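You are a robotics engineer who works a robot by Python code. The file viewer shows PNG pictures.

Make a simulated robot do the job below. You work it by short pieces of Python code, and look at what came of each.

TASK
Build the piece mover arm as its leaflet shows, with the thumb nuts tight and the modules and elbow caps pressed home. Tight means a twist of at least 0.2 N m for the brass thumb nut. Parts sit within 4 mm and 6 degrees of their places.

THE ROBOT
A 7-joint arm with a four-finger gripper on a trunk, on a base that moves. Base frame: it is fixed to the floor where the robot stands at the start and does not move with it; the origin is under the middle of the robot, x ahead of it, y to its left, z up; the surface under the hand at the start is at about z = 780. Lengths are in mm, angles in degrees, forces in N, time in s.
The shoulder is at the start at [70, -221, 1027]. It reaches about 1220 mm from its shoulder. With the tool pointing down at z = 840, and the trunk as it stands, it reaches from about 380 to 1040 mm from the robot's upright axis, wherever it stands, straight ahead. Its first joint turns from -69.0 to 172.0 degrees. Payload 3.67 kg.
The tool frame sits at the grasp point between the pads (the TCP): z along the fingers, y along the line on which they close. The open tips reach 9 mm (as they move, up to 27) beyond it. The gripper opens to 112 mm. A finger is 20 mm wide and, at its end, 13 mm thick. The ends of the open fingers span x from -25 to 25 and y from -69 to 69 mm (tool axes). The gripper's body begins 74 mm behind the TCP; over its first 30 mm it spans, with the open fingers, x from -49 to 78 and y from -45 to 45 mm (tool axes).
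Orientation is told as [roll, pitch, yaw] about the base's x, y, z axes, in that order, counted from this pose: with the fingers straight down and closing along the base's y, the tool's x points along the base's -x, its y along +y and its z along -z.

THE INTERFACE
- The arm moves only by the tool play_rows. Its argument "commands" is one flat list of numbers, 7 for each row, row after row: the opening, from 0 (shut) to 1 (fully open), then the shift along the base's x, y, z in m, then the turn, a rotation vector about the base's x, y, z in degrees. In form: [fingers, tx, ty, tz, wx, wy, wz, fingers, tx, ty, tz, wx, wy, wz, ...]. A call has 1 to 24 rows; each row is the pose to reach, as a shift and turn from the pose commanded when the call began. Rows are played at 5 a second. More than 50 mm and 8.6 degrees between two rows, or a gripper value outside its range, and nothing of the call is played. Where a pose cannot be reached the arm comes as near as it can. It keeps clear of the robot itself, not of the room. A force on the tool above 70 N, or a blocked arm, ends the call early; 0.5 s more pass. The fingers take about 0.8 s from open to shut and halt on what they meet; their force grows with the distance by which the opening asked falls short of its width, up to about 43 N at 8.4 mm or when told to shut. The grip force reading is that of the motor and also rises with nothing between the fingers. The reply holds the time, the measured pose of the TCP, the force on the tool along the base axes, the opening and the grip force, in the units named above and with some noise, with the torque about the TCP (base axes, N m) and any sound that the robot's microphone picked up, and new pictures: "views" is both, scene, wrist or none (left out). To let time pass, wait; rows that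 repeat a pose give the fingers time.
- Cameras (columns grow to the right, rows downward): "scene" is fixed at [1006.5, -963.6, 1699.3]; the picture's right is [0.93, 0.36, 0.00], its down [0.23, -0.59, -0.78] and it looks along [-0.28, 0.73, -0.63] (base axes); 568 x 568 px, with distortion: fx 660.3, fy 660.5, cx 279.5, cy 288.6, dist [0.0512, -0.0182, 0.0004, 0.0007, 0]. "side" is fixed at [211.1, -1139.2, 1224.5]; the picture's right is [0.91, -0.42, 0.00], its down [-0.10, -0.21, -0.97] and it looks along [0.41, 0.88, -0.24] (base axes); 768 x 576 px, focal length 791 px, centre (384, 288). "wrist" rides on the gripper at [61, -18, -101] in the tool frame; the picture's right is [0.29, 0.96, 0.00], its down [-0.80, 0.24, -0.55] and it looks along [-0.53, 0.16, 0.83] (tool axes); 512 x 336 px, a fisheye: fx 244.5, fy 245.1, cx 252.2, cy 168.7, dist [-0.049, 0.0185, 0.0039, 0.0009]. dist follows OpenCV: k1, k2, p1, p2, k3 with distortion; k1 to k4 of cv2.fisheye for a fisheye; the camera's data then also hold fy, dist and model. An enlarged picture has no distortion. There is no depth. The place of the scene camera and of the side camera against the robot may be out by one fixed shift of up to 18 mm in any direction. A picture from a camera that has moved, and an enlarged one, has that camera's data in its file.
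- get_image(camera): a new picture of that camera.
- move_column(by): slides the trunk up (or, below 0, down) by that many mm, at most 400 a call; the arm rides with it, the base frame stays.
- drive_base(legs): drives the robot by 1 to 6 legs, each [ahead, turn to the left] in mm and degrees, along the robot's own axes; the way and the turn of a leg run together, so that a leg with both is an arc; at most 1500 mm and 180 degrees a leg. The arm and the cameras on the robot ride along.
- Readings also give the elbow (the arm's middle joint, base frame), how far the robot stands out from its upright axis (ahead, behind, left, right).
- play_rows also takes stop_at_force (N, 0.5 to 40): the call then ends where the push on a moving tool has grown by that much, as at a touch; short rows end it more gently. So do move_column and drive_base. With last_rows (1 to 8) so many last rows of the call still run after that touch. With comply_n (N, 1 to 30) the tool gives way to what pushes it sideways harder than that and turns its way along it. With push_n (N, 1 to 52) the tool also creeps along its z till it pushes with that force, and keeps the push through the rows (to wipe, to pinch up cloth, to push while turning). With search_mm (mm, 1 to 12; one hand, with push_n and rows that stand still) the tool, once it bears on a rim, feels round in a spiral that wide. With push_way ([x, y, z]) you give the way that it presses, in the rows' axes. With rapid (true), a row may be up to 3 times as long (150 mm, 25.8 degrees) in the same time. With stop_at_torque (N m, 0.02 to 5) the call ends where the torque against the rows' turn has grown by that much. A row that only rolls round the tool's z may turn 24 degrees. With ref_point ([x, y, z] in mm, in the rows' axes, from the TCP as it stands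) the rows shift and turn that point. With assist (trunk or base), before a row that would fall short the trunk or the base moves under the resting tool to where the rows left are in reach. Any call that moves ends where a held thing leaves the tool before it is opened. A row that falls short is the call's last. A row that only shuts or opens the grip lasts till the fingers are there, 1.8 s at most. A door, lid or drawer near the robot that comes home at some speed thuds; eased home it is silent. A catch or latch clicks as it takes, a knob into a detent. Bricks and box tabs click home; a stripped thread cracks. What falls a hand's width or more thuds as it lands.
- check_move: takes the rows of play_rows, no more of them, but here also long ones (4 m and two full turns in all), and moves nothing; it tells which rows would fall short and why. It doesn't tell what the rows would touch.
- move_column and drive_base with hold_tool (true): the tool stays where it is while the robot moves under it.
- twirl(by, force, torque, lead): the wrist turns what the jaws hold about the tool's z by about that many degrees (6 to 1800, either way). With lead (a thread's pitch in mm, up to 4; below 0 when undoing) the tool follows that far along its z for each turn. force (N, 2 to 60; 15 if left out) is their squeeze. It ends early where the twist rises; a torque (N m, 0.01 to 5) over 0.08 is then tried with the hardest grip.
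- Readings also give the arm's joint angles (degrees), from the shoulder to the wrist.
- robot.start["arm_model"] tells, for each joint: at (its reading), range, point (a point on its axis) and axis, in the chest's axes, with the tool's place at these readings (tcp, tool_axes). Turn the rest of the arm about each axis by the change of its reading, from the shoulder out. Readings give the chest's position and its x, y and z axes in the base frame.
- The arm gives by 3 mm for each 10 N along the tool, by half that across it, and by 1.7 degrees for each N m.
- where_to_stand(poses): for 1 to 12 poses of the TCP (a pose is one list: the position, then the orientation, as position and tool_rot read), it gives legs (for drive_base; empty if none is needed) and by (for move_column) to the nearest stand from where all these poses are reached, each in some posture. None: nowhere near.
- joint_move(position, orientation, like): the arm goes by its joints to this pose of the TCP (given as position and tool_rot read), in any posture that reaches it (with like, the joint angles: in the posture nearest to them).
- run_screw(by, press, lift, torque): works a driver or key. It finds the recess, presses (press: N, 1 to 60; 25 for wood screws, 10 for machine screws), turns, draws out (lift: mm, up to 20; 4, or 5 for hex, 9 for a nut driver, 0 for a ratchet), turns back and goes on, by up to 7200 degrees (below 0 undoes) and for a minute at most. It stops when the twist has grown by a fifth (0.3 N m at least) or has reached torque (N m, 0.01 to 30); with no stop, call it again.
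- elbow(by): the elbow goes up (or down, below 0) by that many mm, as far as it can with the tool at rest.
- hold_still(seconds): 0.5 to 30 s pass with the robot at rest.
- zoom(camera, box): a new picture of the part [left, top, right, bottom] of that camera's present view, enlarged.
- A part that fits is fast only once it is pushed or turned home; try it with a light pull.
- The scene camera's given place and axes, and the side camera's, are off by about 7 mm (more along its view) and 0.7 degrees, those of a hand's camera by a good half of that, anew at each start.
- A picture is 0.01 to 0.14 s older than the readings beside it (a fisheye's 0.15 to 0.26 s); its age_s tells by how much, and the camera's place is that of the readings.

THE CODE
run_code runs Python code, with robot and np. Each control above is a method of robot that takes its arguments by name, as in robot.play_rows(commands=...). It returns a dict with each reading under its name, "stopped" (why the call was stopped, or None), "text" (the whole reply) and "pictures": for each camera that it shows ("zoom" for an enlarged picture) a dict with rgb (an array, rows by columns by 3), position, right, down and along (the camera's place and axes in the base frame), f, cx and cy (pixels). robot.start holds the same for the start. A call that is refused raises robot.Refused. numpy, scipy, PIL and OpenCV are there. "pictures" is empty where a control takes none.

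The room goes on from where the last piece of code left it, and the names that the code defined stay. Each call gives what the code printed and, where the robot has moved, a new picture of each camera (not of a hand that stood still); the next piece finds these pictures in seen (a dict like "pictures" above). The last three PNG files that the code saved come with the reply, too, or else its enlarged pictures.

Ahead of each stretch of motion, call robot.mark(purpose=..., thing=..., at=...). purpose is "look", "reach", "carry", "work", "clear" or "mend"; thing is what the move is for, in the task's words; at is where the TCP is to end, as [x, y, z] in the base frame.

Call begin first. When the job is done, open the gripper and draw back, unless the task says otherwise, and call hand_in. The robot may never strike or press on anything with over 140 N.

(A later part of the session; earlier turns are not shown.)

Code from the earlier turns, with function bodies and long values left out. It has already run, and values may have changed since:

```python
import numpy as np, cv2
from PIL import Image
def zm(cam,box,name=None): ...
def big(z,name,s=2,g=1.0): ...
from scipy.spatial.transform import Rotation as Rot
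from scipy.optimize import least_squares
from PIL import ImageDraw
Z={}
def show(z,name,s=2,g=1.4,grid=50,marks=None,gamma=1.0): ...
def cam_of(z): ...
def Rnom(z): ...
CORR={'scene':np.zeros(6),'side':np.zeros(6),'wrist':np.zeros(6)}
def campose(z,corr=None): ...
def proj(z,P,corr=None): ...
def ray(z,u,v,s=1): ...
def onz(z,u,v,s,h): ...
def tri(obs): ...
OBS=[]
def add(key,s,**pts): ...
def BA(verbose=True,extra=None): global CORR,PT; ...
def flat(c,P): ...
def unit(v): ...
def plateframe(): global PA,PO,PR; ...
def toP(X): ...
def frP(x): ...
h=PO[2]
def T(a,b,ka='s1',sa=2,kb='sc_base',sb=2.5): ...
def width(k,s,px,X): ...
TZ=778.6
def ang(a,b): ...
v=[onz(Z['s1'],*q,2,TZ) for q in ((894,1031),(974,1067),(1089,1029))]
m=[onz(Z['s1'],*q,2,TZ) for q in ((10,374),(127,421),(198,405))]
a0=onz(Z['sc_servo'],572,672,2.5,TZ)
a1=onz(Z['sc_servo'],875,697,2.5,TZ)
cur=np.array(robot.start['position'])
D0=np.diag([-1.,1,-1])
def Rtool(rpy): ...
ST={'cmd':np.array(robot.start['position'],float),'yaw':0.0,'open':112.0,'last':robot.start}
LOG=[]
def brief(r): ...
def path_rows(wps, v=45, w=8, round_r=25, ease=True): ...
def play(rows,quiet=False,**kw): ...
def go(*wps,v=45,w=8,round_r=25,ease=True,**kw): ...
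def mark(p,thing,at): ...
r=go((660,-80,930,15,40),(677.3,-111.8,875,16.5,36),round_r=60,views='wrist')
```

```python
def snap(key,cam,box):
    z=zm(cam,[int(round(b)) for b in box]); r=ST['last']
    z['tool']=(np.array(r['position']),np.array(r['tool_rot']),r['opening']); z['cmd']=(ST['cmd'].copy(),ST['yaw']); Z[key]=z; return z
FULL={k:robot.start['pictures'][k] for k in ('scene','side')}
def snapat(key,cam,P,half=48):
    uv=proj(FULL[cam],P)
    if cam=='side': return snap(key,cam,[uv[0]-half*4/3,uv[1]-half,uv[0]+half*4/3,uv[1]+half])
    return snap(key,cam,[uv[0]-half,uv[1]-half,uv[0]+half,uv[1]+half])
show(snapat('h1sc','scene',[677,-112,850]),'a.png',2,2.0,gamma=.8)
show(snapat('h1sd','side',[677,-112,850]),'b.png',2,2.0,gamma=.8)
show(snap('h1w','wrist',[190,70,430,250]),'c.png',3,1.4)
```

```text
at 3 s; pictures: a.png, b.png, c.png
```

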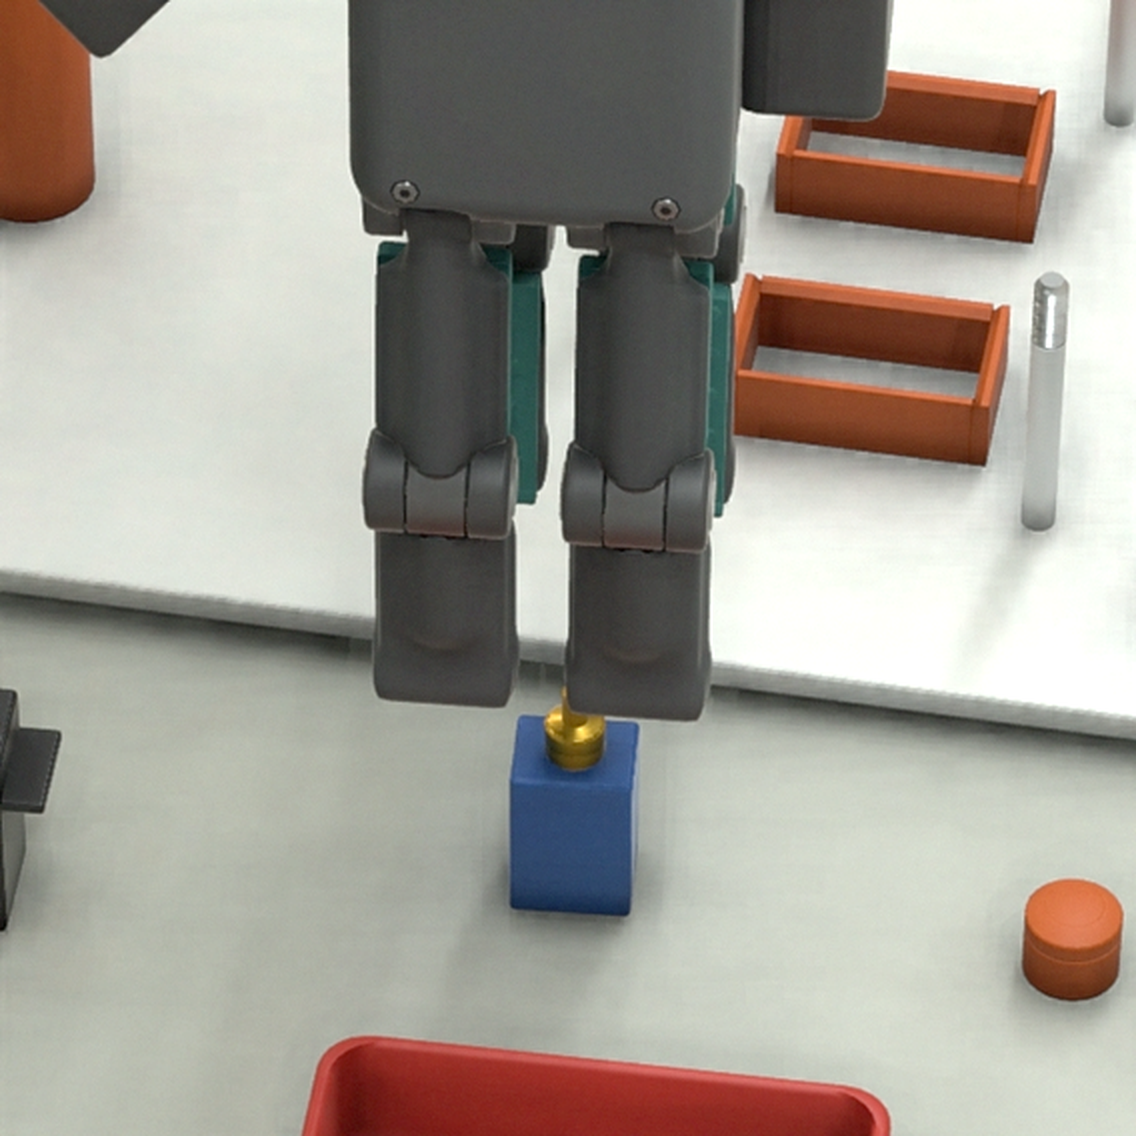

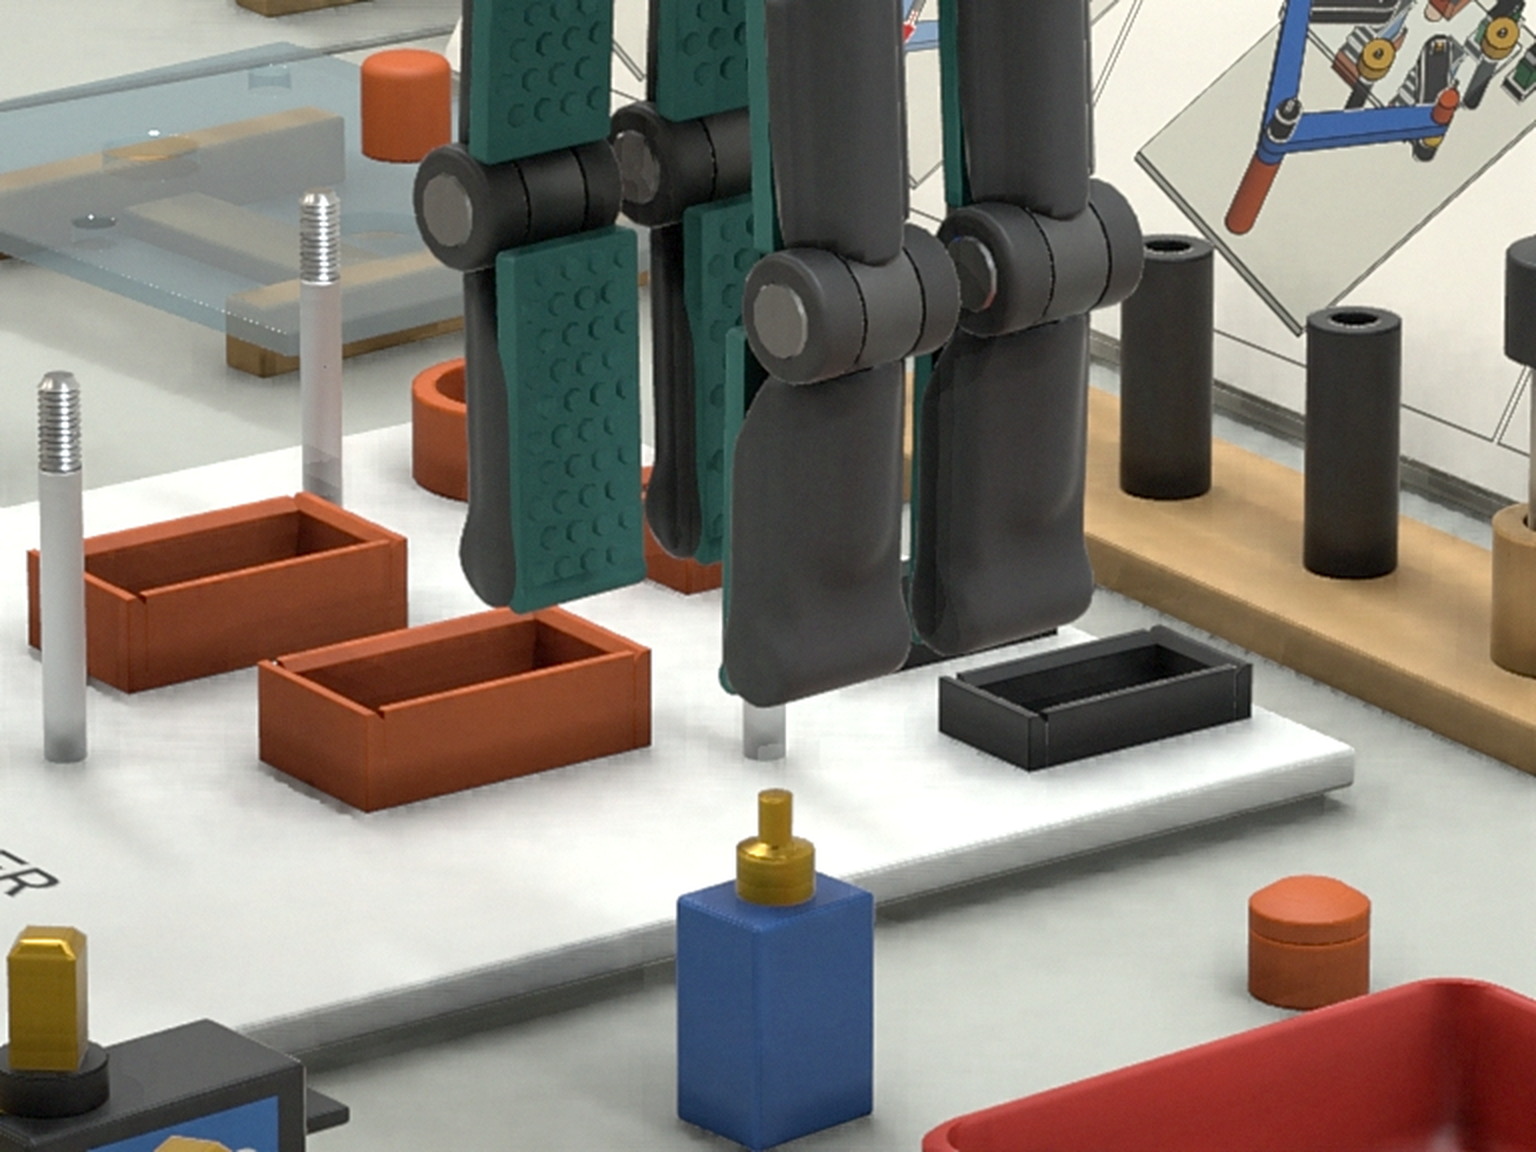

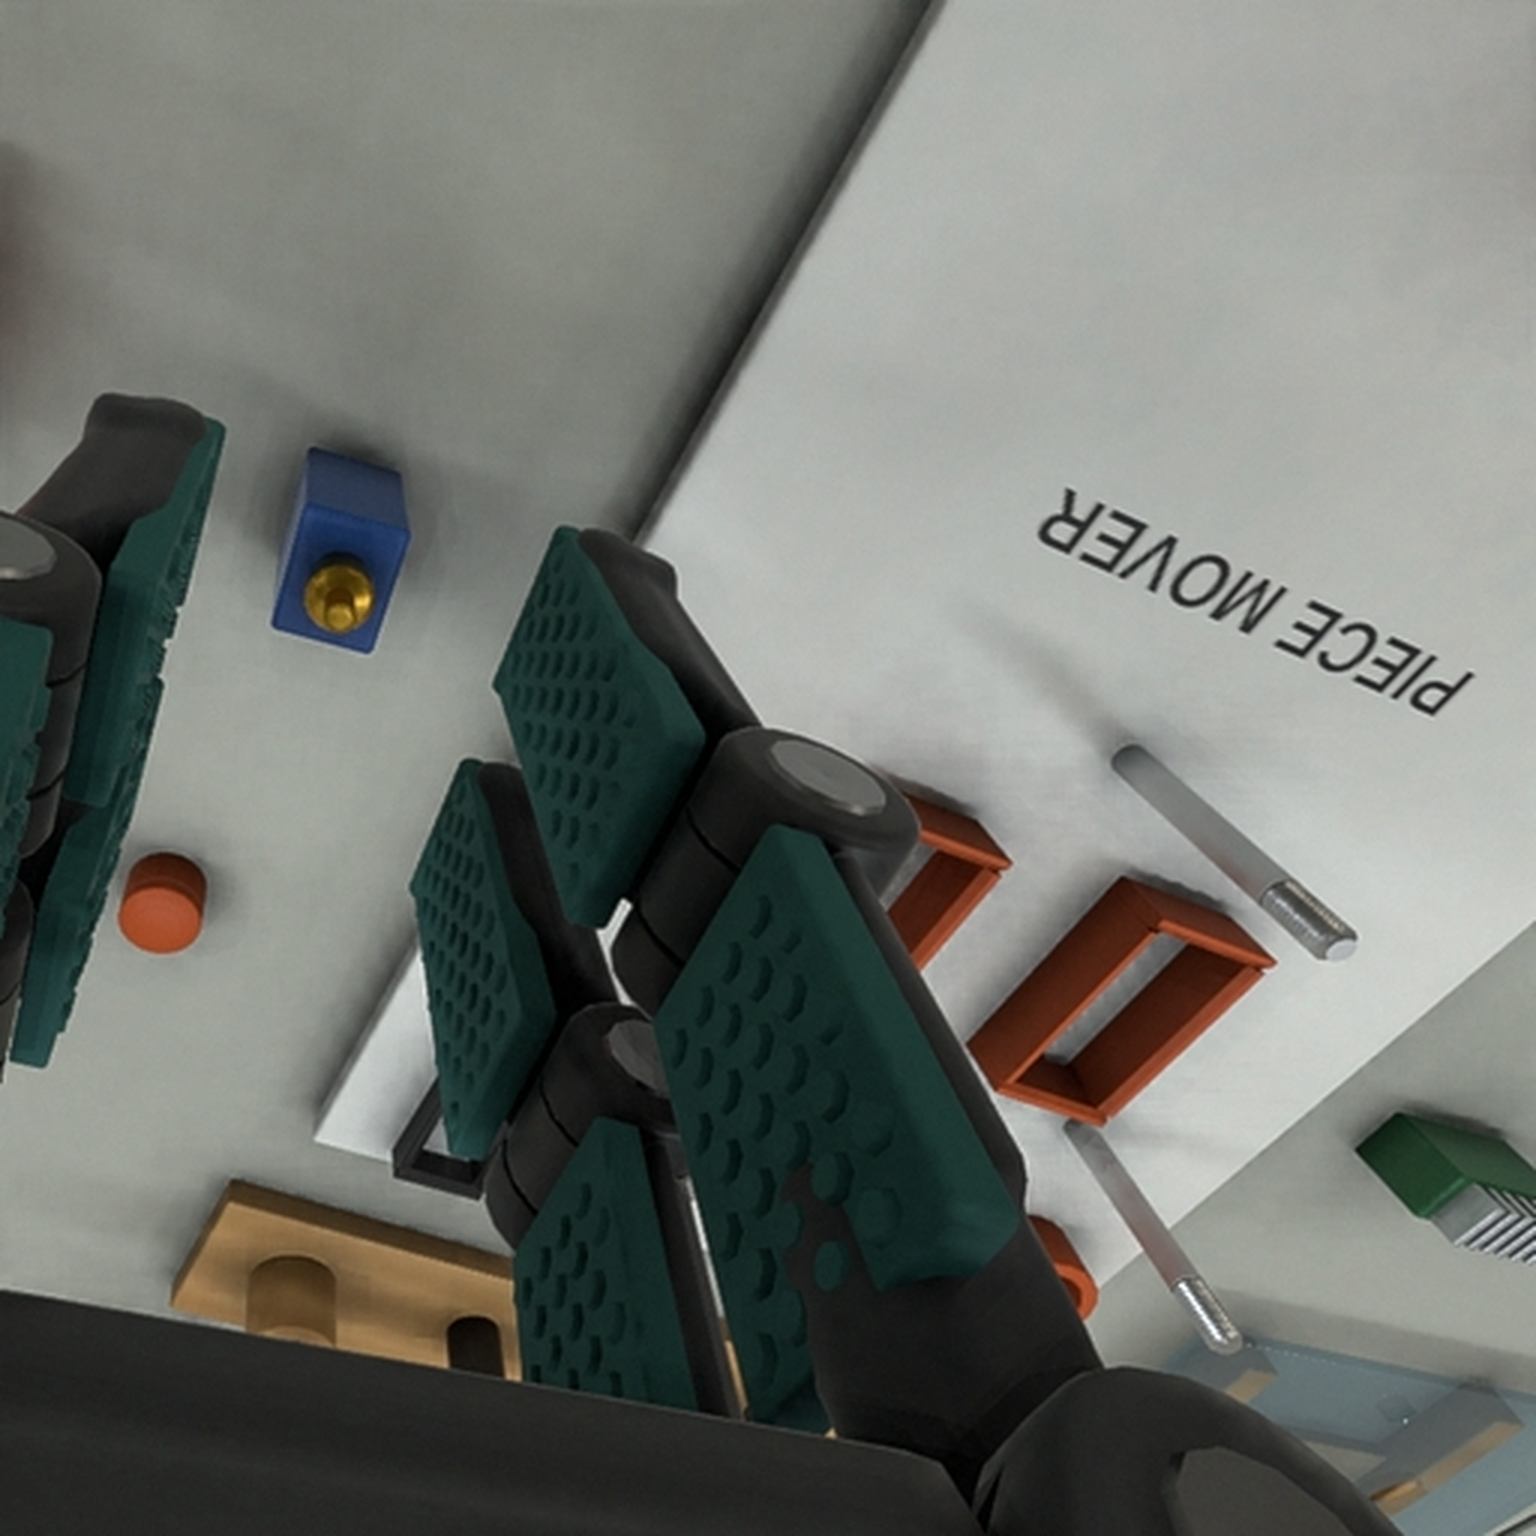

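```python
add('h1w',3,valve=(340,617),cap1=(159,921),c10=(314,1140),pFt=(1342,949),pFb=(1128,760),pLt=(1229,1343),sL0=(1125,876),st0=(232,1180))
OBS.pop()  # that corner is a top corner
OBS[:]=[o for o in OBS if o[1] not in('cap2',)]
TOBS=[]
def addt(key,s,**pts):
    for n,(u,v) in pts.items(): TOBS.append((key,n,u/s,v/s))
addt('sc_grip',2,Pc=(727,786),Pd=(818,801),Pb=(685,778),Sa=(420,489),Sd=(605,520),Ua=(415,269),Ud=(603,298))
addt('sd_grip',1.5,Pa=(395,668),Pb=(490,665),Pd=(630,659),Sd=(686,216))
addt('w1',2,Pa=(325,147),Pb=(247,265),Pc=(211,323),Pd=(148,417))
addt('w0',3,Ma=(703,668),Mb=(697,880),Mc=(690,978),Md=(686,1135))
addt('h1sc',2,Pb=(535,503),Pd=(722,515),Sa=(404,192),Sd=(666,209))
addt('h1sd',2,Pa=(521,613),Pb=(647,581))
addt('h1w',3,Pa=(558,528),Pb=(492,685),Pc=(461,760),Pd=(409,887),Ma=(225,426))
MNT_P=np.array([61.,-18,-101]); _m=np.array([[-2.876e-01,9.577e-01,0],[0.7967,0.2393,0.555],[0.5316,0.1596,-0.8318]]).T
u_,_,vt_=np.linalg.svd(D0@_m); MNT_R=u_@vt_
G=np.array([23,5,0.,20,-30,-80,-130.]) # xo, xi, dy, screw x, y, z, upper z
POSEC={}; ZT={}
def pkey(z): return tuple(z['tool'][0])
def toolpose(z,pc=None):
    d=(pc if pc is not None else POSEC).get(pkey(z),np.zeros(6))
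    return z['tool'][0]+d[:3], Rot.from_rotvec(np.radians(d[3:])).as_matrix()@Rtool(z['tool'][1])
def campose(z,corr=None,pc=None):
    cn=cam_of(z); c=(corr or CORR)[cn]
    if cn=='wrist':
        tp,tR=toolpose(z,pc); R=tR@MNT_R; p=tp+tR@MNT_P
    else: R=Rnom(z); p=z['position']
    return p+R@c[:3], R@Rot.from_rotvec(np.radians(c[3:])).as_matrix()
def proj(z,P,corr=None,pc=None):
    p,R=campose(z,corr,pc); q=(np.asarray(P,float)-p)@R
    return np.stack([z['cx']+z['f']*q[...,0]/q[...,2], z['cy']+z['f']*q[...,1]/q[...,2]],-1)
def tpoint(n,w,g,zt):
    if n[0] in 'PM': return np.array([{'a':g[0],'b':g[1],'c':-g[1],'d':-g[0]}[n[1]],(1 if n[0]=='P' else -1)*(w/2+g[2]),zt])
    return np.array([g[3] if n[1]=='a' else -g[3],g[4],g[5] if n[0]=='S' else g[6]])
def BA2(extra=flat,sp=0.5,sr=0.15):
    global CORR,PT,G,POSEC,ZT
    from collections import defaultdict
    vw=defaultdict(set)
    for k,n,u,v in OBS: vw[n].add((cam_of(Z[k]),tuple(Z[k]['position'])))
    names=sorted(n for n in vw if len(vw[n])>1); idx={n:i for i,n in enumerate(names)}
    ob=[o for o in OBS if o[1] in idx]
    X0=[PT[n] if n in PT else tri([(Z[k],u,v,1) for k,n2,u,v in ob if n2==n])[0] for n in names]
    pks=sorted({pkey(Z[o[0]]) for o in TOBS}|{pkey(Z[o[0]]) for o in ob if cam_of(Z[o[0]])=='wrist'})
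    ws=sorted({round(Z[o[0]]['tool'][2]) for o in TOBS})
    byk=defaultdict(list); byt=defaultdict(list)
    for o in ob: byk[o[0]].append(o)
    for o in TOBS: byt[o[0]].append(o)
    def un(x):
        i=25; pc={k:x[i+6*j:i+6*j+6] for j,k in enumerate(pks)}; i+=6*len(pks)
        zt={w:x[i+j] for j,w in enumerate(ws)}; i+=len(ws)
        return {'scene':x[:6],'side':x[6:12],'wrist':x[12:18]},x[18:25],pc,zt,x[i:].reshape(-1,3)
    lab=[o[:2] for k in byk for o in byk[k]]+[o[:2] for k in byt for o in byt[k]]
    def res(x):
        c,g,pc,zt,X=un(x); r=[]
        for k,os in byk.items(): r.append(((proj(Z[k],X[[idx[o[1]] for o in os]],c,pc)-[o[2:] for o in os])/0.6).ravel())
        for k,os in byt.items():
            z=Z[k]; tp,tR=toolpose(z,pc); w=z['tool'][2]
            W=np.array([tp+tR@tpoint(o[1],w,g,zt[round(w)]) for o in os])
            r.append(((proj(z,W,c,pc)-[o[2:] for o in os])/1.0).ravel())
        for cn,a,b in (('scene',12,.6),('side',12,.6),('wrist',3,.4)): r+=[c[cn][:3]/a,c[cn][3:]/b]
        for k in pks: r+=[pc[k][:3]/sp,pc[k][3:]/sr]
        r.append([(zt[112]-9)/0.7,g[2]/1.5])
        r.append(extra(c,{n:X[i] for n,i in idx.items()}))
        return np.concatenate(r)
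    x0=np.r_[CORR['scene'],CORR['side'],CORR['wrist'],G,np.ravel([POSEC.get(k,np.zeros(6)) for k in pks]),[ZT.get(w,20) for w in ws],np.ravel(X0)]
    s=least_squares(res,x0,loss='soft_l1',max_nfev=40)
    CORR,G,POSEC,ZT,X=un(s.x); PT={n:X[i] for n,i in idx.items()}
    r=res(s.x)[:2*len(lab)].reshape(-1,2)
    print({k:v.round(2) for k,v in CORR.items()},'rms',np.sqrt((r**2).mean()).round(2)); print('G',G.round(2),'ZT',{k:round(v,2) for k,v in ZT.items()})
    for k in pks: print(np.array(k),POSEC[k].round(2))
    print([(l,q.round(1)) for l,q in zip(lab,r) if np.abs(q).max()>2.2])
    plateframe(); print('plate',PO.round(2),round(PA,2),'table',np.mean([PT[k][2] for k in ('svB0','svB1','m20','m21','st0','st1')]).round(2),'valve',PT['valve'].round(1), 'len',np.linalg.norm(PT['c10']-PT['c00']).round(2),np.linalg.norm(PT['c01']-PT['c00']).round(2))
BA2()
```

```text
{'scene': array([ 7.95, -3.68,  8.11, -0.46,  0.11, -0.53]), 'side': array([-1.58, -2.68, 14.44, -0.24, -0.39, -0.13]), 'wrist': array([ 0.43,  0.08,  1.89,  0.21, -0.04,  0.03])} rms 0.51
G [  24.94    5.19    0.58   19.    -41.43  -87.39 -129.54] ZT {36: np.float64(27.22), 112: np.float64(8.93)}
[ 510.9  235.2 1098.4] [-0.05 -0.07 -0.06 -0.11 -0.02 -0.14]
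[ 677.7 -111.5  875.8] [ 0.03  0.04  0.06  0.17 -0.05  0.02]
[(('h1w', 'cap1'), array([-0.1,  2.3]))]
plate [643.05  33.06 789.04] 11.36 table 780.54 valve [ 679.5 -108.6  823.2] len 279.43 199.24
at 3 s; pictures: none, as the robot has not moved
```

```python
TZ=780.4
v=[onz(Z['s1'],*q,2,TZ) for q in ((894,1031),(974,1067),(1089,1029))]; print(ang(v[1],v[2]),ang(v[1],v[0]),(v[0]+v[2])/2)
v2=[onz(Z['sc_valve'],*q,2,TZ) for q in ((312,537),(433,543))]; print(ang(*v2))
for n in ('b10','b11','b20','b21','sL0','sR0','sR1','sm0','sm1','ring','pFt','pLt','pRt','tube'): print(n,toP(PT[n]).round(1),end='; ')
print()
print([toP(onz(Z['s1'],*q,2,PO[2])).round(1) for q in ((476,678),(813,471),(1156,645))])
for nm,a,b in (('sRtop +x-y',(867,563),(622,827)),('sRtop-x+y',(476,576),(316,660)),('smtop+x-y',(1053,397),(1159,658)),('smtop-x+y',(812,391),(985,538)),('b2top+x-y',(1468,579),(1133,1125)),('b2top+x+y',(1374,541),(1149,1020)),('b2top-x+y',(1155,590),(864,984))):
    X,e=T(a,b); print(nm,toP(X).round(1),e)
mark('reach','blue valve',[679.5,-108.6,823])
r=go((679.2,-108.9,850,16.5,32),(679.2,-108.9,822.6,16.5,30),v=25)
r=play([[*ST['cmd'],ST['yaw'],9]])
```

```text
(16.85, 19.2) (105.42, 15.7) [ 679.68728061 -108.14321372  780.4       ]
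(18.06, 19.6)
b10 [ 96.9 -38.1   0. ]; b11 [135.3 -37.9  -0. ]; b20 [ 96.9 -82.    0.1]; b21 [135.4 -81.8  -0.1]; sL0 [14.9 17.   0.1]; sR0 [ 14.9 -43.1   0. ]; sR1 [ 61.3 -42.9  -0. ]; sm0 [102.9   7.1  -0.1]; sm1 [129.4   6.9  -0. ]; ring [116.   68.1  13.8]; pFt [-6.   0.  54.2]; pLt [71.8 54.9 53.9]; pRt [ 72.  -54.6  54.2]; tube [-118.     0.2   54.1]; 
[array([ 14. , -17.7,   0. ]), array([102.3,  28.9,   0. ]), array([ 97.1, -61.2,   0. ])]
sRtop +x-y [ 61.3 -43.1  14. ] [0.09, 0.09]
sRtop-x+y [ 14.9 -16.8  14.1] [0.12, 0.12]
smtop+x-y [129.6   7.5  11.9] [0.23, 0.23]
smtop-x+y [102.8  29.5  11.8] [0.23, 0.23]
b2top+x-y [135.2 -82.1   7.7] [0.03, 0.03]
b2top+x+y [135.3 -61.    7.4] [0.05, 0.05]
b2top-x+y [ 96.9 -61.4   7.9] [0.21, 0.21]
t 4.4 pos [678.4, -107.6, 822.8] rot [-0.1, -0.3, 16.5] F [0.0, -0.6, 1.0] T [0.04, -0.01, -0.04] open 30.2 gf 0.0 j7 -127.2 stop None
    ["joints allow a turn about the tool's z of: [300.0, -40.0]"]
t 5.3 pos [679.0, -107.7, 822.7] rot [0.0, -0.3, 16.5] F [0.2, 0.4, 1.1] T [-0.01, -0.03, 0.0] open 16.0 gf 27.8 j7 -127.2 stop None
    ['mean force: [-0.07, -0.1, 0.34]', "joints allow a turn about the tool's z of: [300.0, -40.0]"]
at 5 s; pictures: scene, wrist, side
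```

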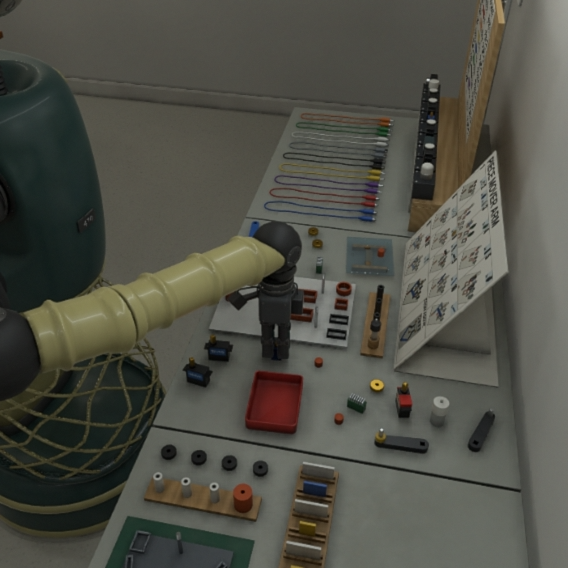

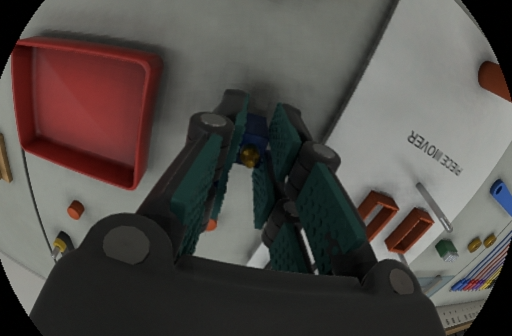

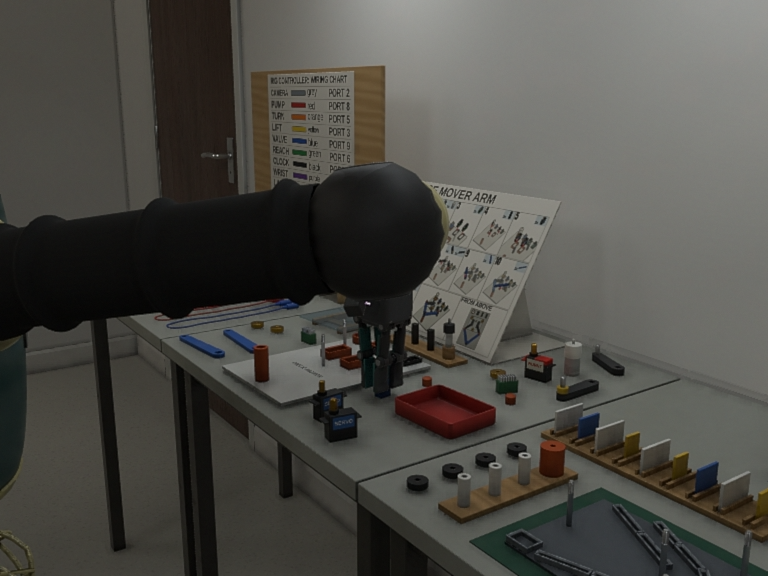

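```python
def circ(c,r,n=48): a=np.linspace(0,2*np.pi,n+1); return np.c_[c[0]+r*np.cos(a),c[1]+r*np.sin(a),np.full(n+1,c[2])]
def rect(c,a,b,yaw):
    R=Rot.from_euler('z',yaw,degrees=True).as_matrix(); return np.array([np.asarray(c)+R@[sx*a/2,sy*b/2,0] for sx,sy in ((-1,-1),(1,-1),(1,1),(-1,1),(-1,-1))])
def crop(z,P,hw,hh,s,g=1.8,gamma=.8,lines=()):
    # crop of a zoom round world point P; returns image and a pseudo-zoom whose pixels are those of the crop
    uv=proj(z,P); x0=int(round(uv[0]-hw)); y0=int(round(uv[1]-hh))
    im=np.clip((z['rgb'].astype(np.float32)/255*g),0,1)**gamma
    im=Image.fromarray((im*255).astype(np.uint8)).crop((x0,y0,x0+2*hw,y0+2*hh)).resize((int(2*hw*s),int(2*hh*s)),Image.BICUBIC)
    zz={k:v for k,v in z.items() if k!='rgb'}; zz.update(f=z['f']*s,cx=(z['cx']-x0)*s,cy=(z['cy']-y0)*s)
    d=ImageDraw.Draw(im)
    for L,col in lines:
        q=proj(zz,L)-.5; d.line([tuple(a) for a in q],fill=col,width=1)
    return im,zz
def pair(key,P,mm=40,size=760,lines=(),name='p.png',g=1.8,gamma=.8,cams=('scene','side')):
    # scene and side crops next to each other, each 2*mm wide; Z[key+'L'], Z[key+'R'] take the pixels of the joint picture
    out=Image.new('RGB',(size*len(cams),size))
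    for i,(cam,suf) in enumerate(zip(cams,'LRW')):
        p,R=campose(FULL[cam]); dep=((np.asarray(P)-p)@R)[2]
        z=snapat(key+cam,cam,P,max(48,int(mm*FULL[cam]['f']/dep*1.05)+1))
        h=int(mm*z['f']/dep); im,zz=crop(z,P,h,h,size/(2*h),g,gamma,lines)
        zz['cx']+=i*size; Z[key+suf]=zz; out.paste(im,(i*size,0))
    out.save(name)
def tr(key,a,b): 
    X,e=tri([(Z[key+'L'],*a,1),(Z[key+'R'],*b,1)]); return X,e[0]*2
S=frP([116.1,18.1,0]); print(S)
mark('carry','blue valve',[S[0],S[1],832])
r=go((679.2,-108.9,898,16,9),(S[0]-.3,S[1]-.6,898,PA-.6,9),(S[0]-.3,S[1]-.6,847,PA-.6,9),round_r=22)
pair('v',S+[0,0,20],32)
```

```text
[753.31034299  73.6781097  789.03740966]
t 7.5 pos [753.1, 72.8, 845.2] rot [-0.1, 0.0, 11.0] F [0.1, -0.6, 0.5] T [0.0, 0.0, 0.02] open 16.0 gf 27.7 j7 -120.3 stop None
    ["joints allow a turn about the tool's z of: [320.0, -50.0]"]
at 8 s; pictures: scene, wrist, side, p.png
```

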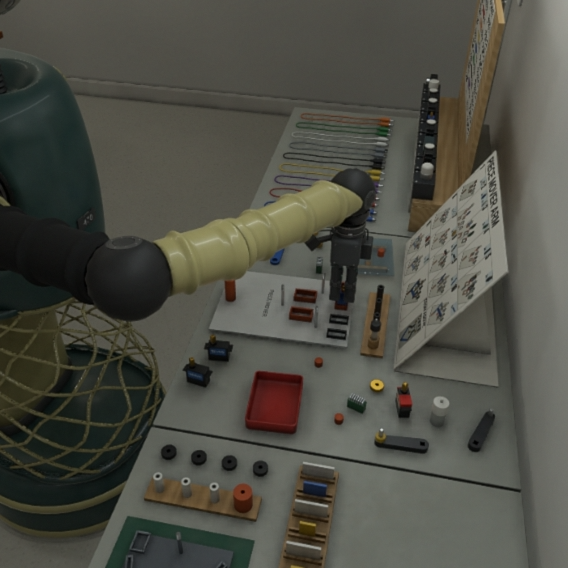

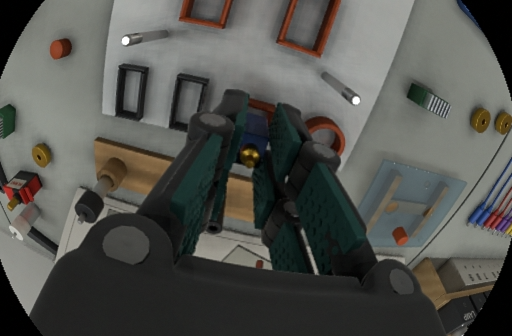

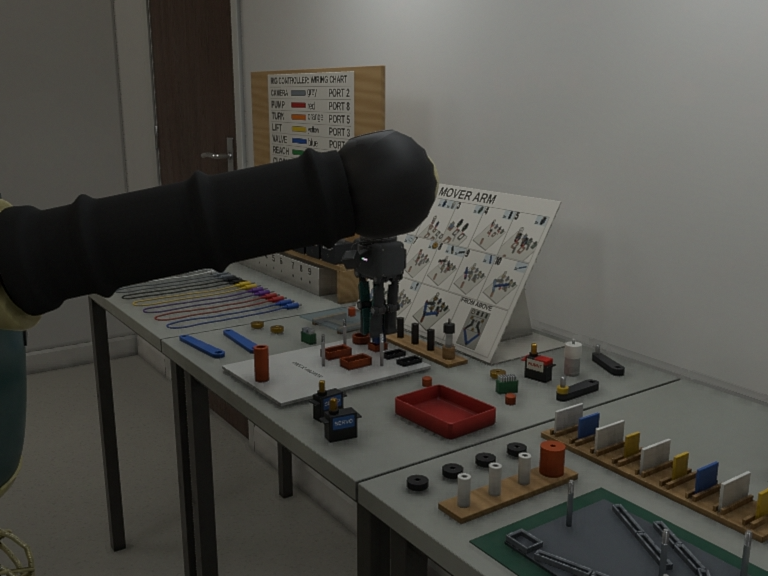

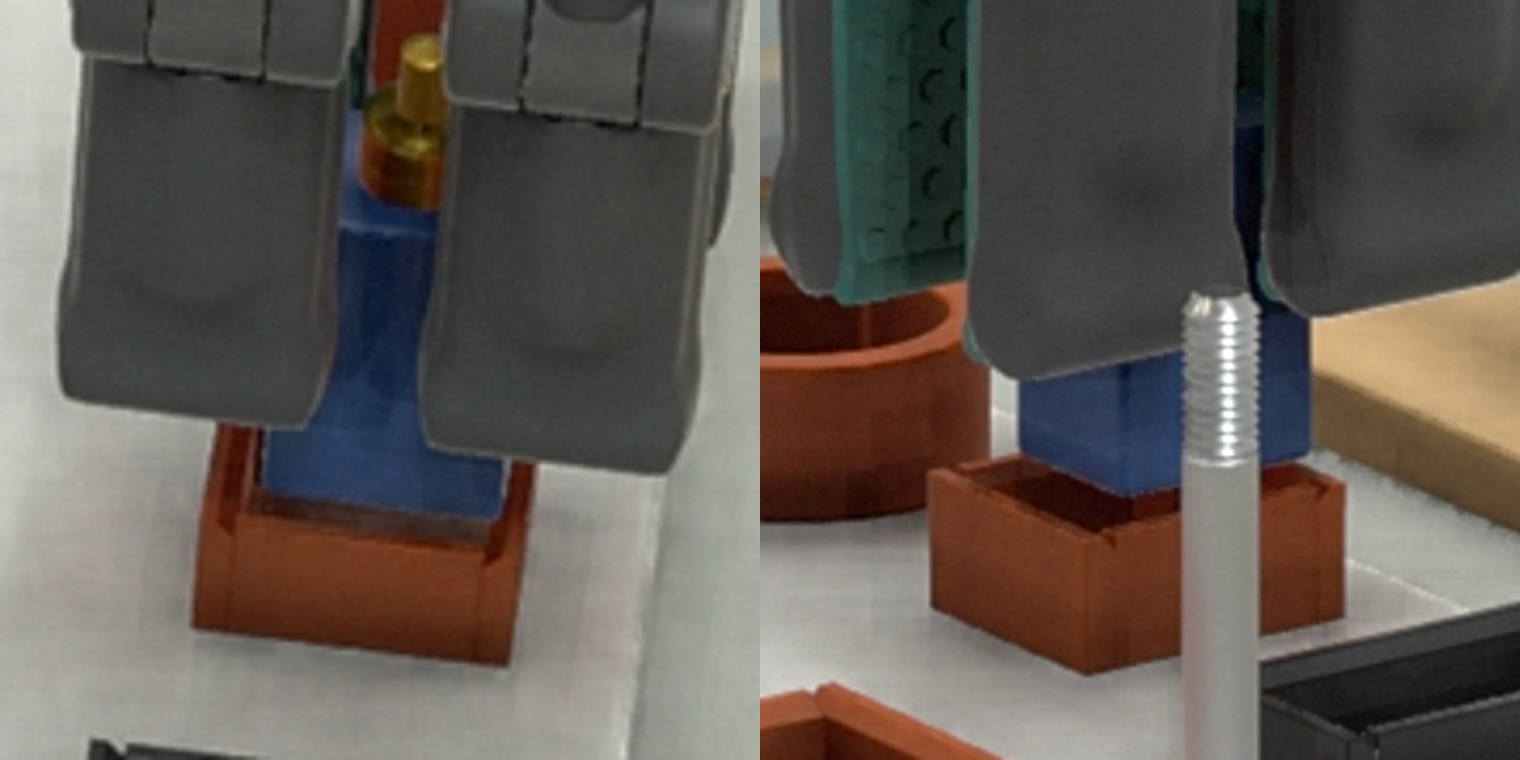

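```python
for a,b in (((262,495),(1126,497)),((502,519),(1311,452)),((192,628),(1087,675)),((509,666),(1345,617))):
    X,e=tr('v',a,b); print(toP(X).round(2),e)
show(snap('h2wa','wrist',[95,0,245,150]),'a.png',2,1.3)
show(snap('h2wb','wrist',[265,0,475,200]),'b.png',2.5,1.3)
```

```text
[107.63   8.19  14.13] 0.18
[127.51   9.21  13.97] 0.04
[102.78   6.94  -0.18] 0.06
[129.39   7.05  -0.26] 0.2
at 8 s; pictures: a.png, b.png
```

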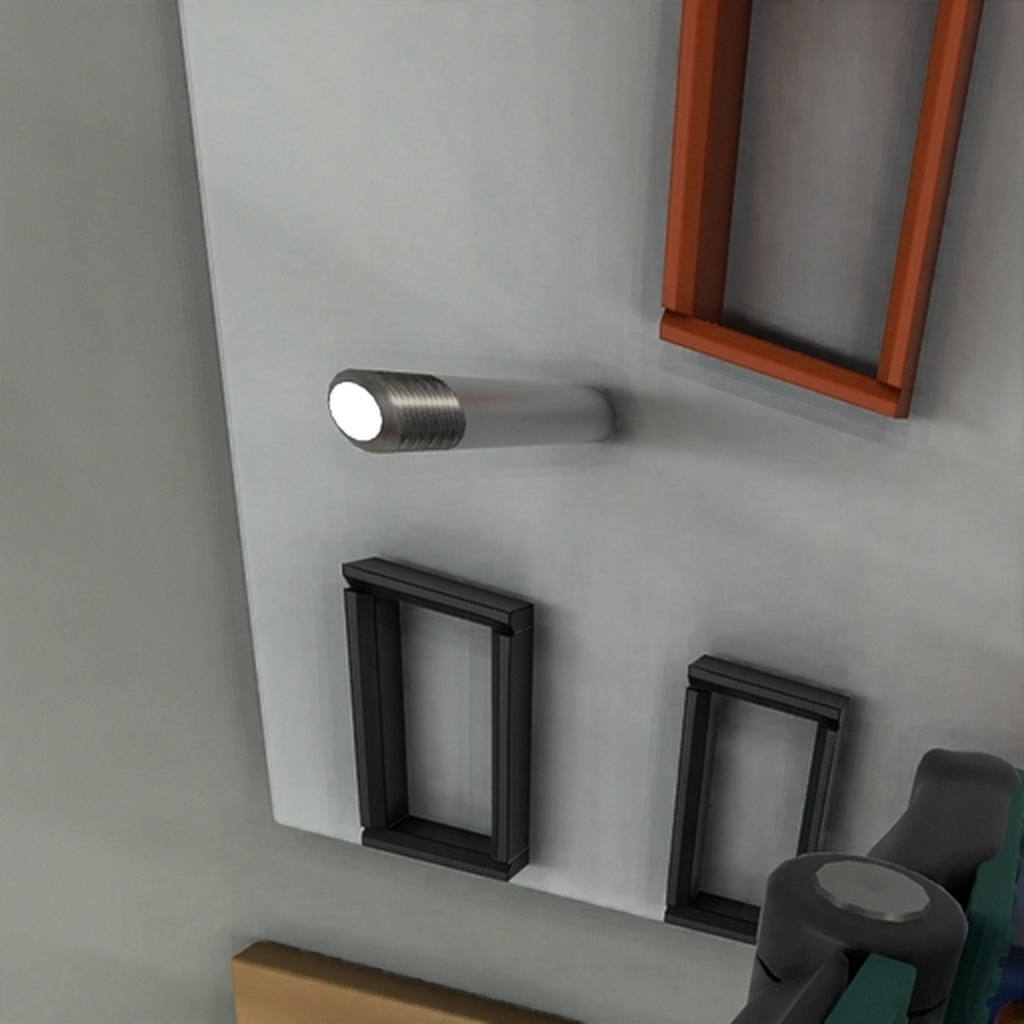

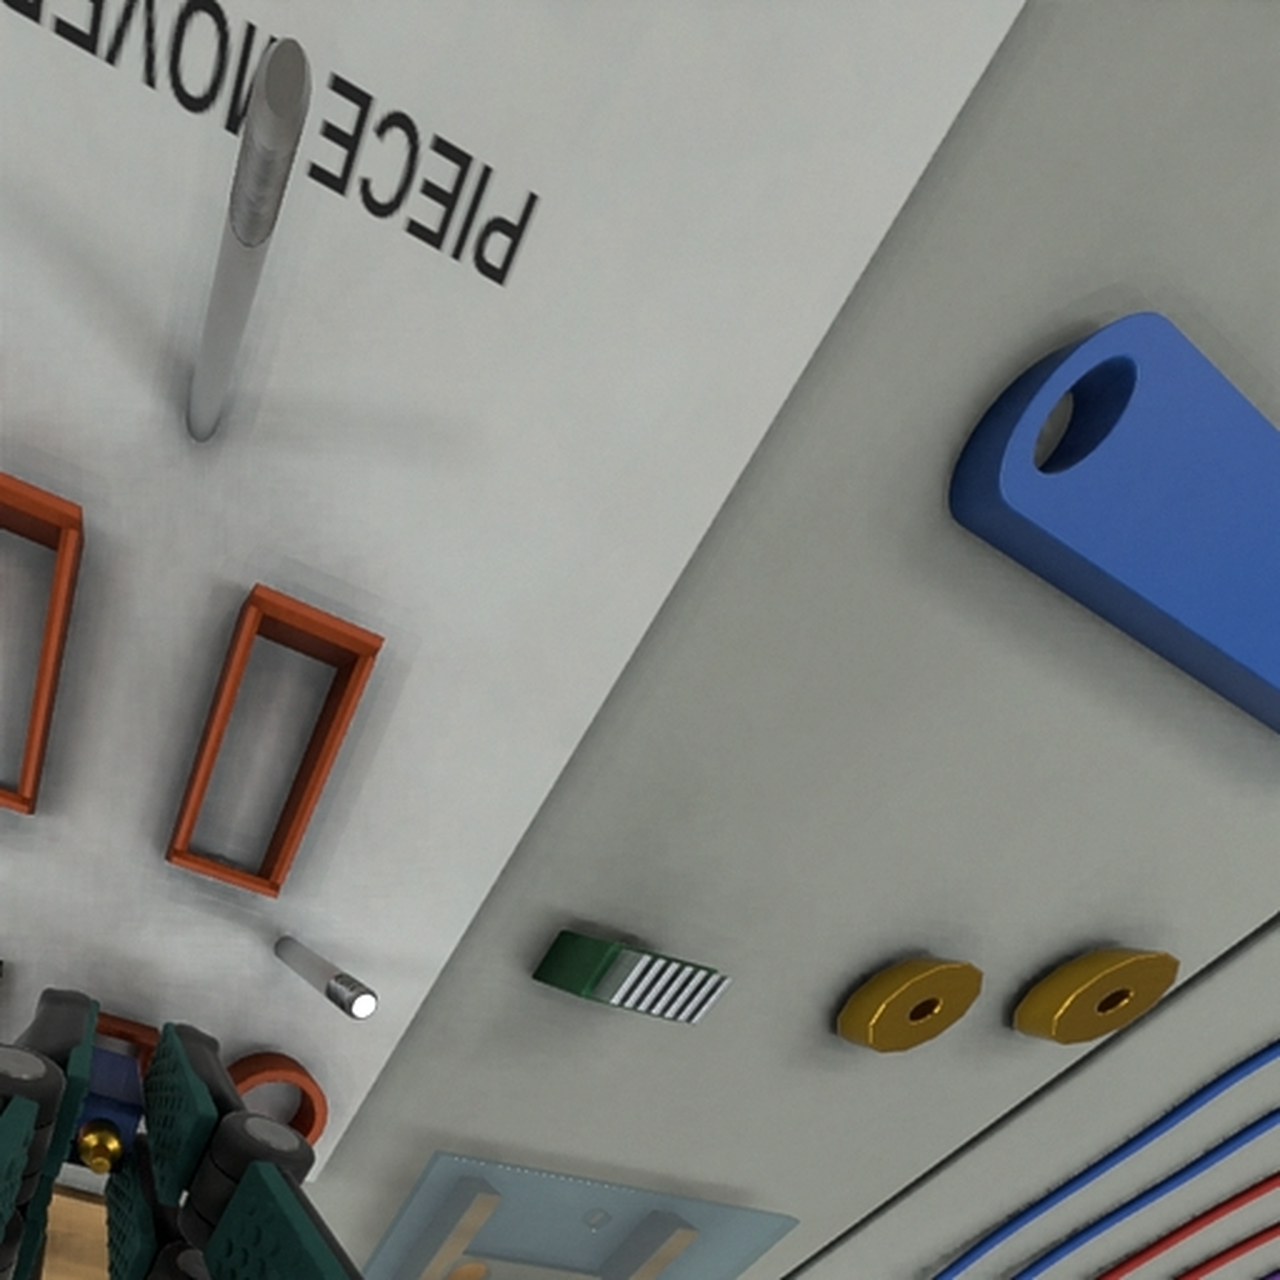

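```python
add('h2wa',2,pRt=(355,411),c10=(274,821),b20=(376,558),b10=(706,655))
add('h2wb',2.5,pFt=(284,80),pLt=(363,1005),n2=(924,1010),n1=(1115,1000),l2b=(1085,415),sL0=(258,584))
addt('vR',1,Pa=(855,305))
BA2(sp=0.8)
for nm,q,h in (('b2 -u-v top',(342,566),8),('b2 -u+v top',(512,613),8),('b2+u+v',(508,880),8),('b2+u-v',(361,845),8),('b1 -u-v',(689,668),8),('b1-u+v',(840,708),8),('b1+u-v',(665,922),8),('sR+u-v',(659,339),14),('sR+u+v',(907,418),14)):
    print(nm,toP(onz(Z['h2wa'],*q,2,PO[2]+h)).round(1))
for q in ((249,602),(384,640),(165,860),(277,897)): print('sL',toP(onz(Z['h2wb'],*q,2.5,PO[2]+14)).round(1))
for n in ('b10','b11','b20','b21','sL0','sR0','sR1','sm0','sm1','ring','pFt','pLt','pRt','tube'): print(n,toP(PT[n]).round(1),end='; ')
print()
for a,b in (((262,495),(1126,497)),((502,519),(1311,452))):
    X,e=tr('v',a,b); print(toP(X).round(2),e)
print('valve -u+v', toP(onz(Z['vR'],1019,449,1,X[2])))
print('tcp',toP(toolpose(Z['h2wa'])[0]))
```

```text
{'scene': array([ 8.67, -2.57, 10.61, -0.42,  0.07, -0.57]), 'side': array([ 0.17, -2.39, 16.43, -0.25, -0.49, -0.12]), 'wrist': array([ 0.39,  0.15,  1.8 ,  0.25, -0.  ,  0.07])} rms 1.13
G [  24.81    5.21    0.55   18.97  -41.69  -87.21 -129.27] ZT {16: np.float64(28.72), 36: np.float64(27.22), 112: np.float64(8.92)}
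[ 510.9  235.2 1098.4] [-0.37 -0.21 -0.58 -0.13 -0.04 -0.06]
[ 677.7 -111.5  875.8] [-0.19  0.42 -0.24  0.11 -0.08  0.05]
[753.1  72.8 845.2] [ 0.61 -0.27  1.54  0.07  0.03 -0.09]
[(('sd_deck', 'c10'), array([ 2.1, -2.6])), (('h1w', 'cap1'), array([0.1, 2.3])), (('h2wb', 'sL0'), array([-10. ,  14.5]))]
plate [642.66  33.31 788.75] 11.41 table 780.27 valve [ 679.2 -108.2  822.9] len 278.97 199.13
b2 -u-v top [ 96.9 -82.    8. ]
b2 -u+v top [ 96.6 -61.    8. ]
b2+u+v [135.  -61.3   8. ]
b2+u-v [135.4 -82.2   8. ]
b1 -u-v [ 97.  -38.1   8. ]
b1-u+v [ 96.5 -17.6   8. ]
b1+u-v [135.3 -38.    8. ]
sR+u-v [ 61.5 -43.1  14. ]
sR+u+v [ 61.  -15.1  14. ]
sL [17.6 16.4 14. ]
sL [15.1 43.4 14. ]
sL [61.2 15.5 14. ]
sL [61.  43.3 14. ]
b10 [ 96.8 -38.    0. ]; b11 [135.1 -37.7  -0.1]; b20 [ 96.8 -81.9   0.1]; b21 [135.2 -81.7  -0.1]; sL0 [14.7 17.1  0.2]; sR0 [ 14.9 -43.    0. ]; sR1 [ 61.3 -42.8  -0. ]; sm0 [102.7   7.2  -0.1]; sm1 [129.2   7.1  -0. ]; ring [115.8  68.2  13.8]; pFt [-5.8  0.1 54.1]; pLt [71.8 54.9 53.9]; pRt [ 71.9 -54.8  54.2]; tube [-117.8    0.2   54.1]; 
[107.47   8.29  14.1 ] 0.18
[127.32   9.33  13.93] 0.04
valve -u+v [107.99731461  24.39903732  13.92604143]
tcp [116.61359572  16.47764647  57.99143954]
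at 8 s; pictures: none, as the robot has not moved
```

```python
OBS[:]=[o for o in OBS if o[:2] not in (('h2wb','sL0'),('h1w','cap1'))]
def shiftP(du,dv,dz=0): return ST['cmd']+PR@np.array([du,dv,dz])
p=shiftP(-1.4,1.5)
mark('carry','blue valve',[p[0],p[1],p[2]-15])
y=ST['yaw']+.4
r=play([[*(p+[0,0,-.5]),y,9]]+[[*(p+[0,0,-d]),y,9] for d in (4,8,11,13,15,17,19)],stop_at_force=10)
pair('v2',S+[0,0,15],32)
```

```text
t 9.4 pos [751.2, 73.9, 831.4] rot [-0.1, -0.3, 10.9] F [3.6, -1.3, 7.0] T [-0.06, -0.12, 0.0] open 16.0 gf 27.5 j7 -119.7 stop None
    ["joints allow a turn about the tool's z of: [320.0, -50.0]"]
at 9 s; pictures: scene, wrist, side, p.png
```

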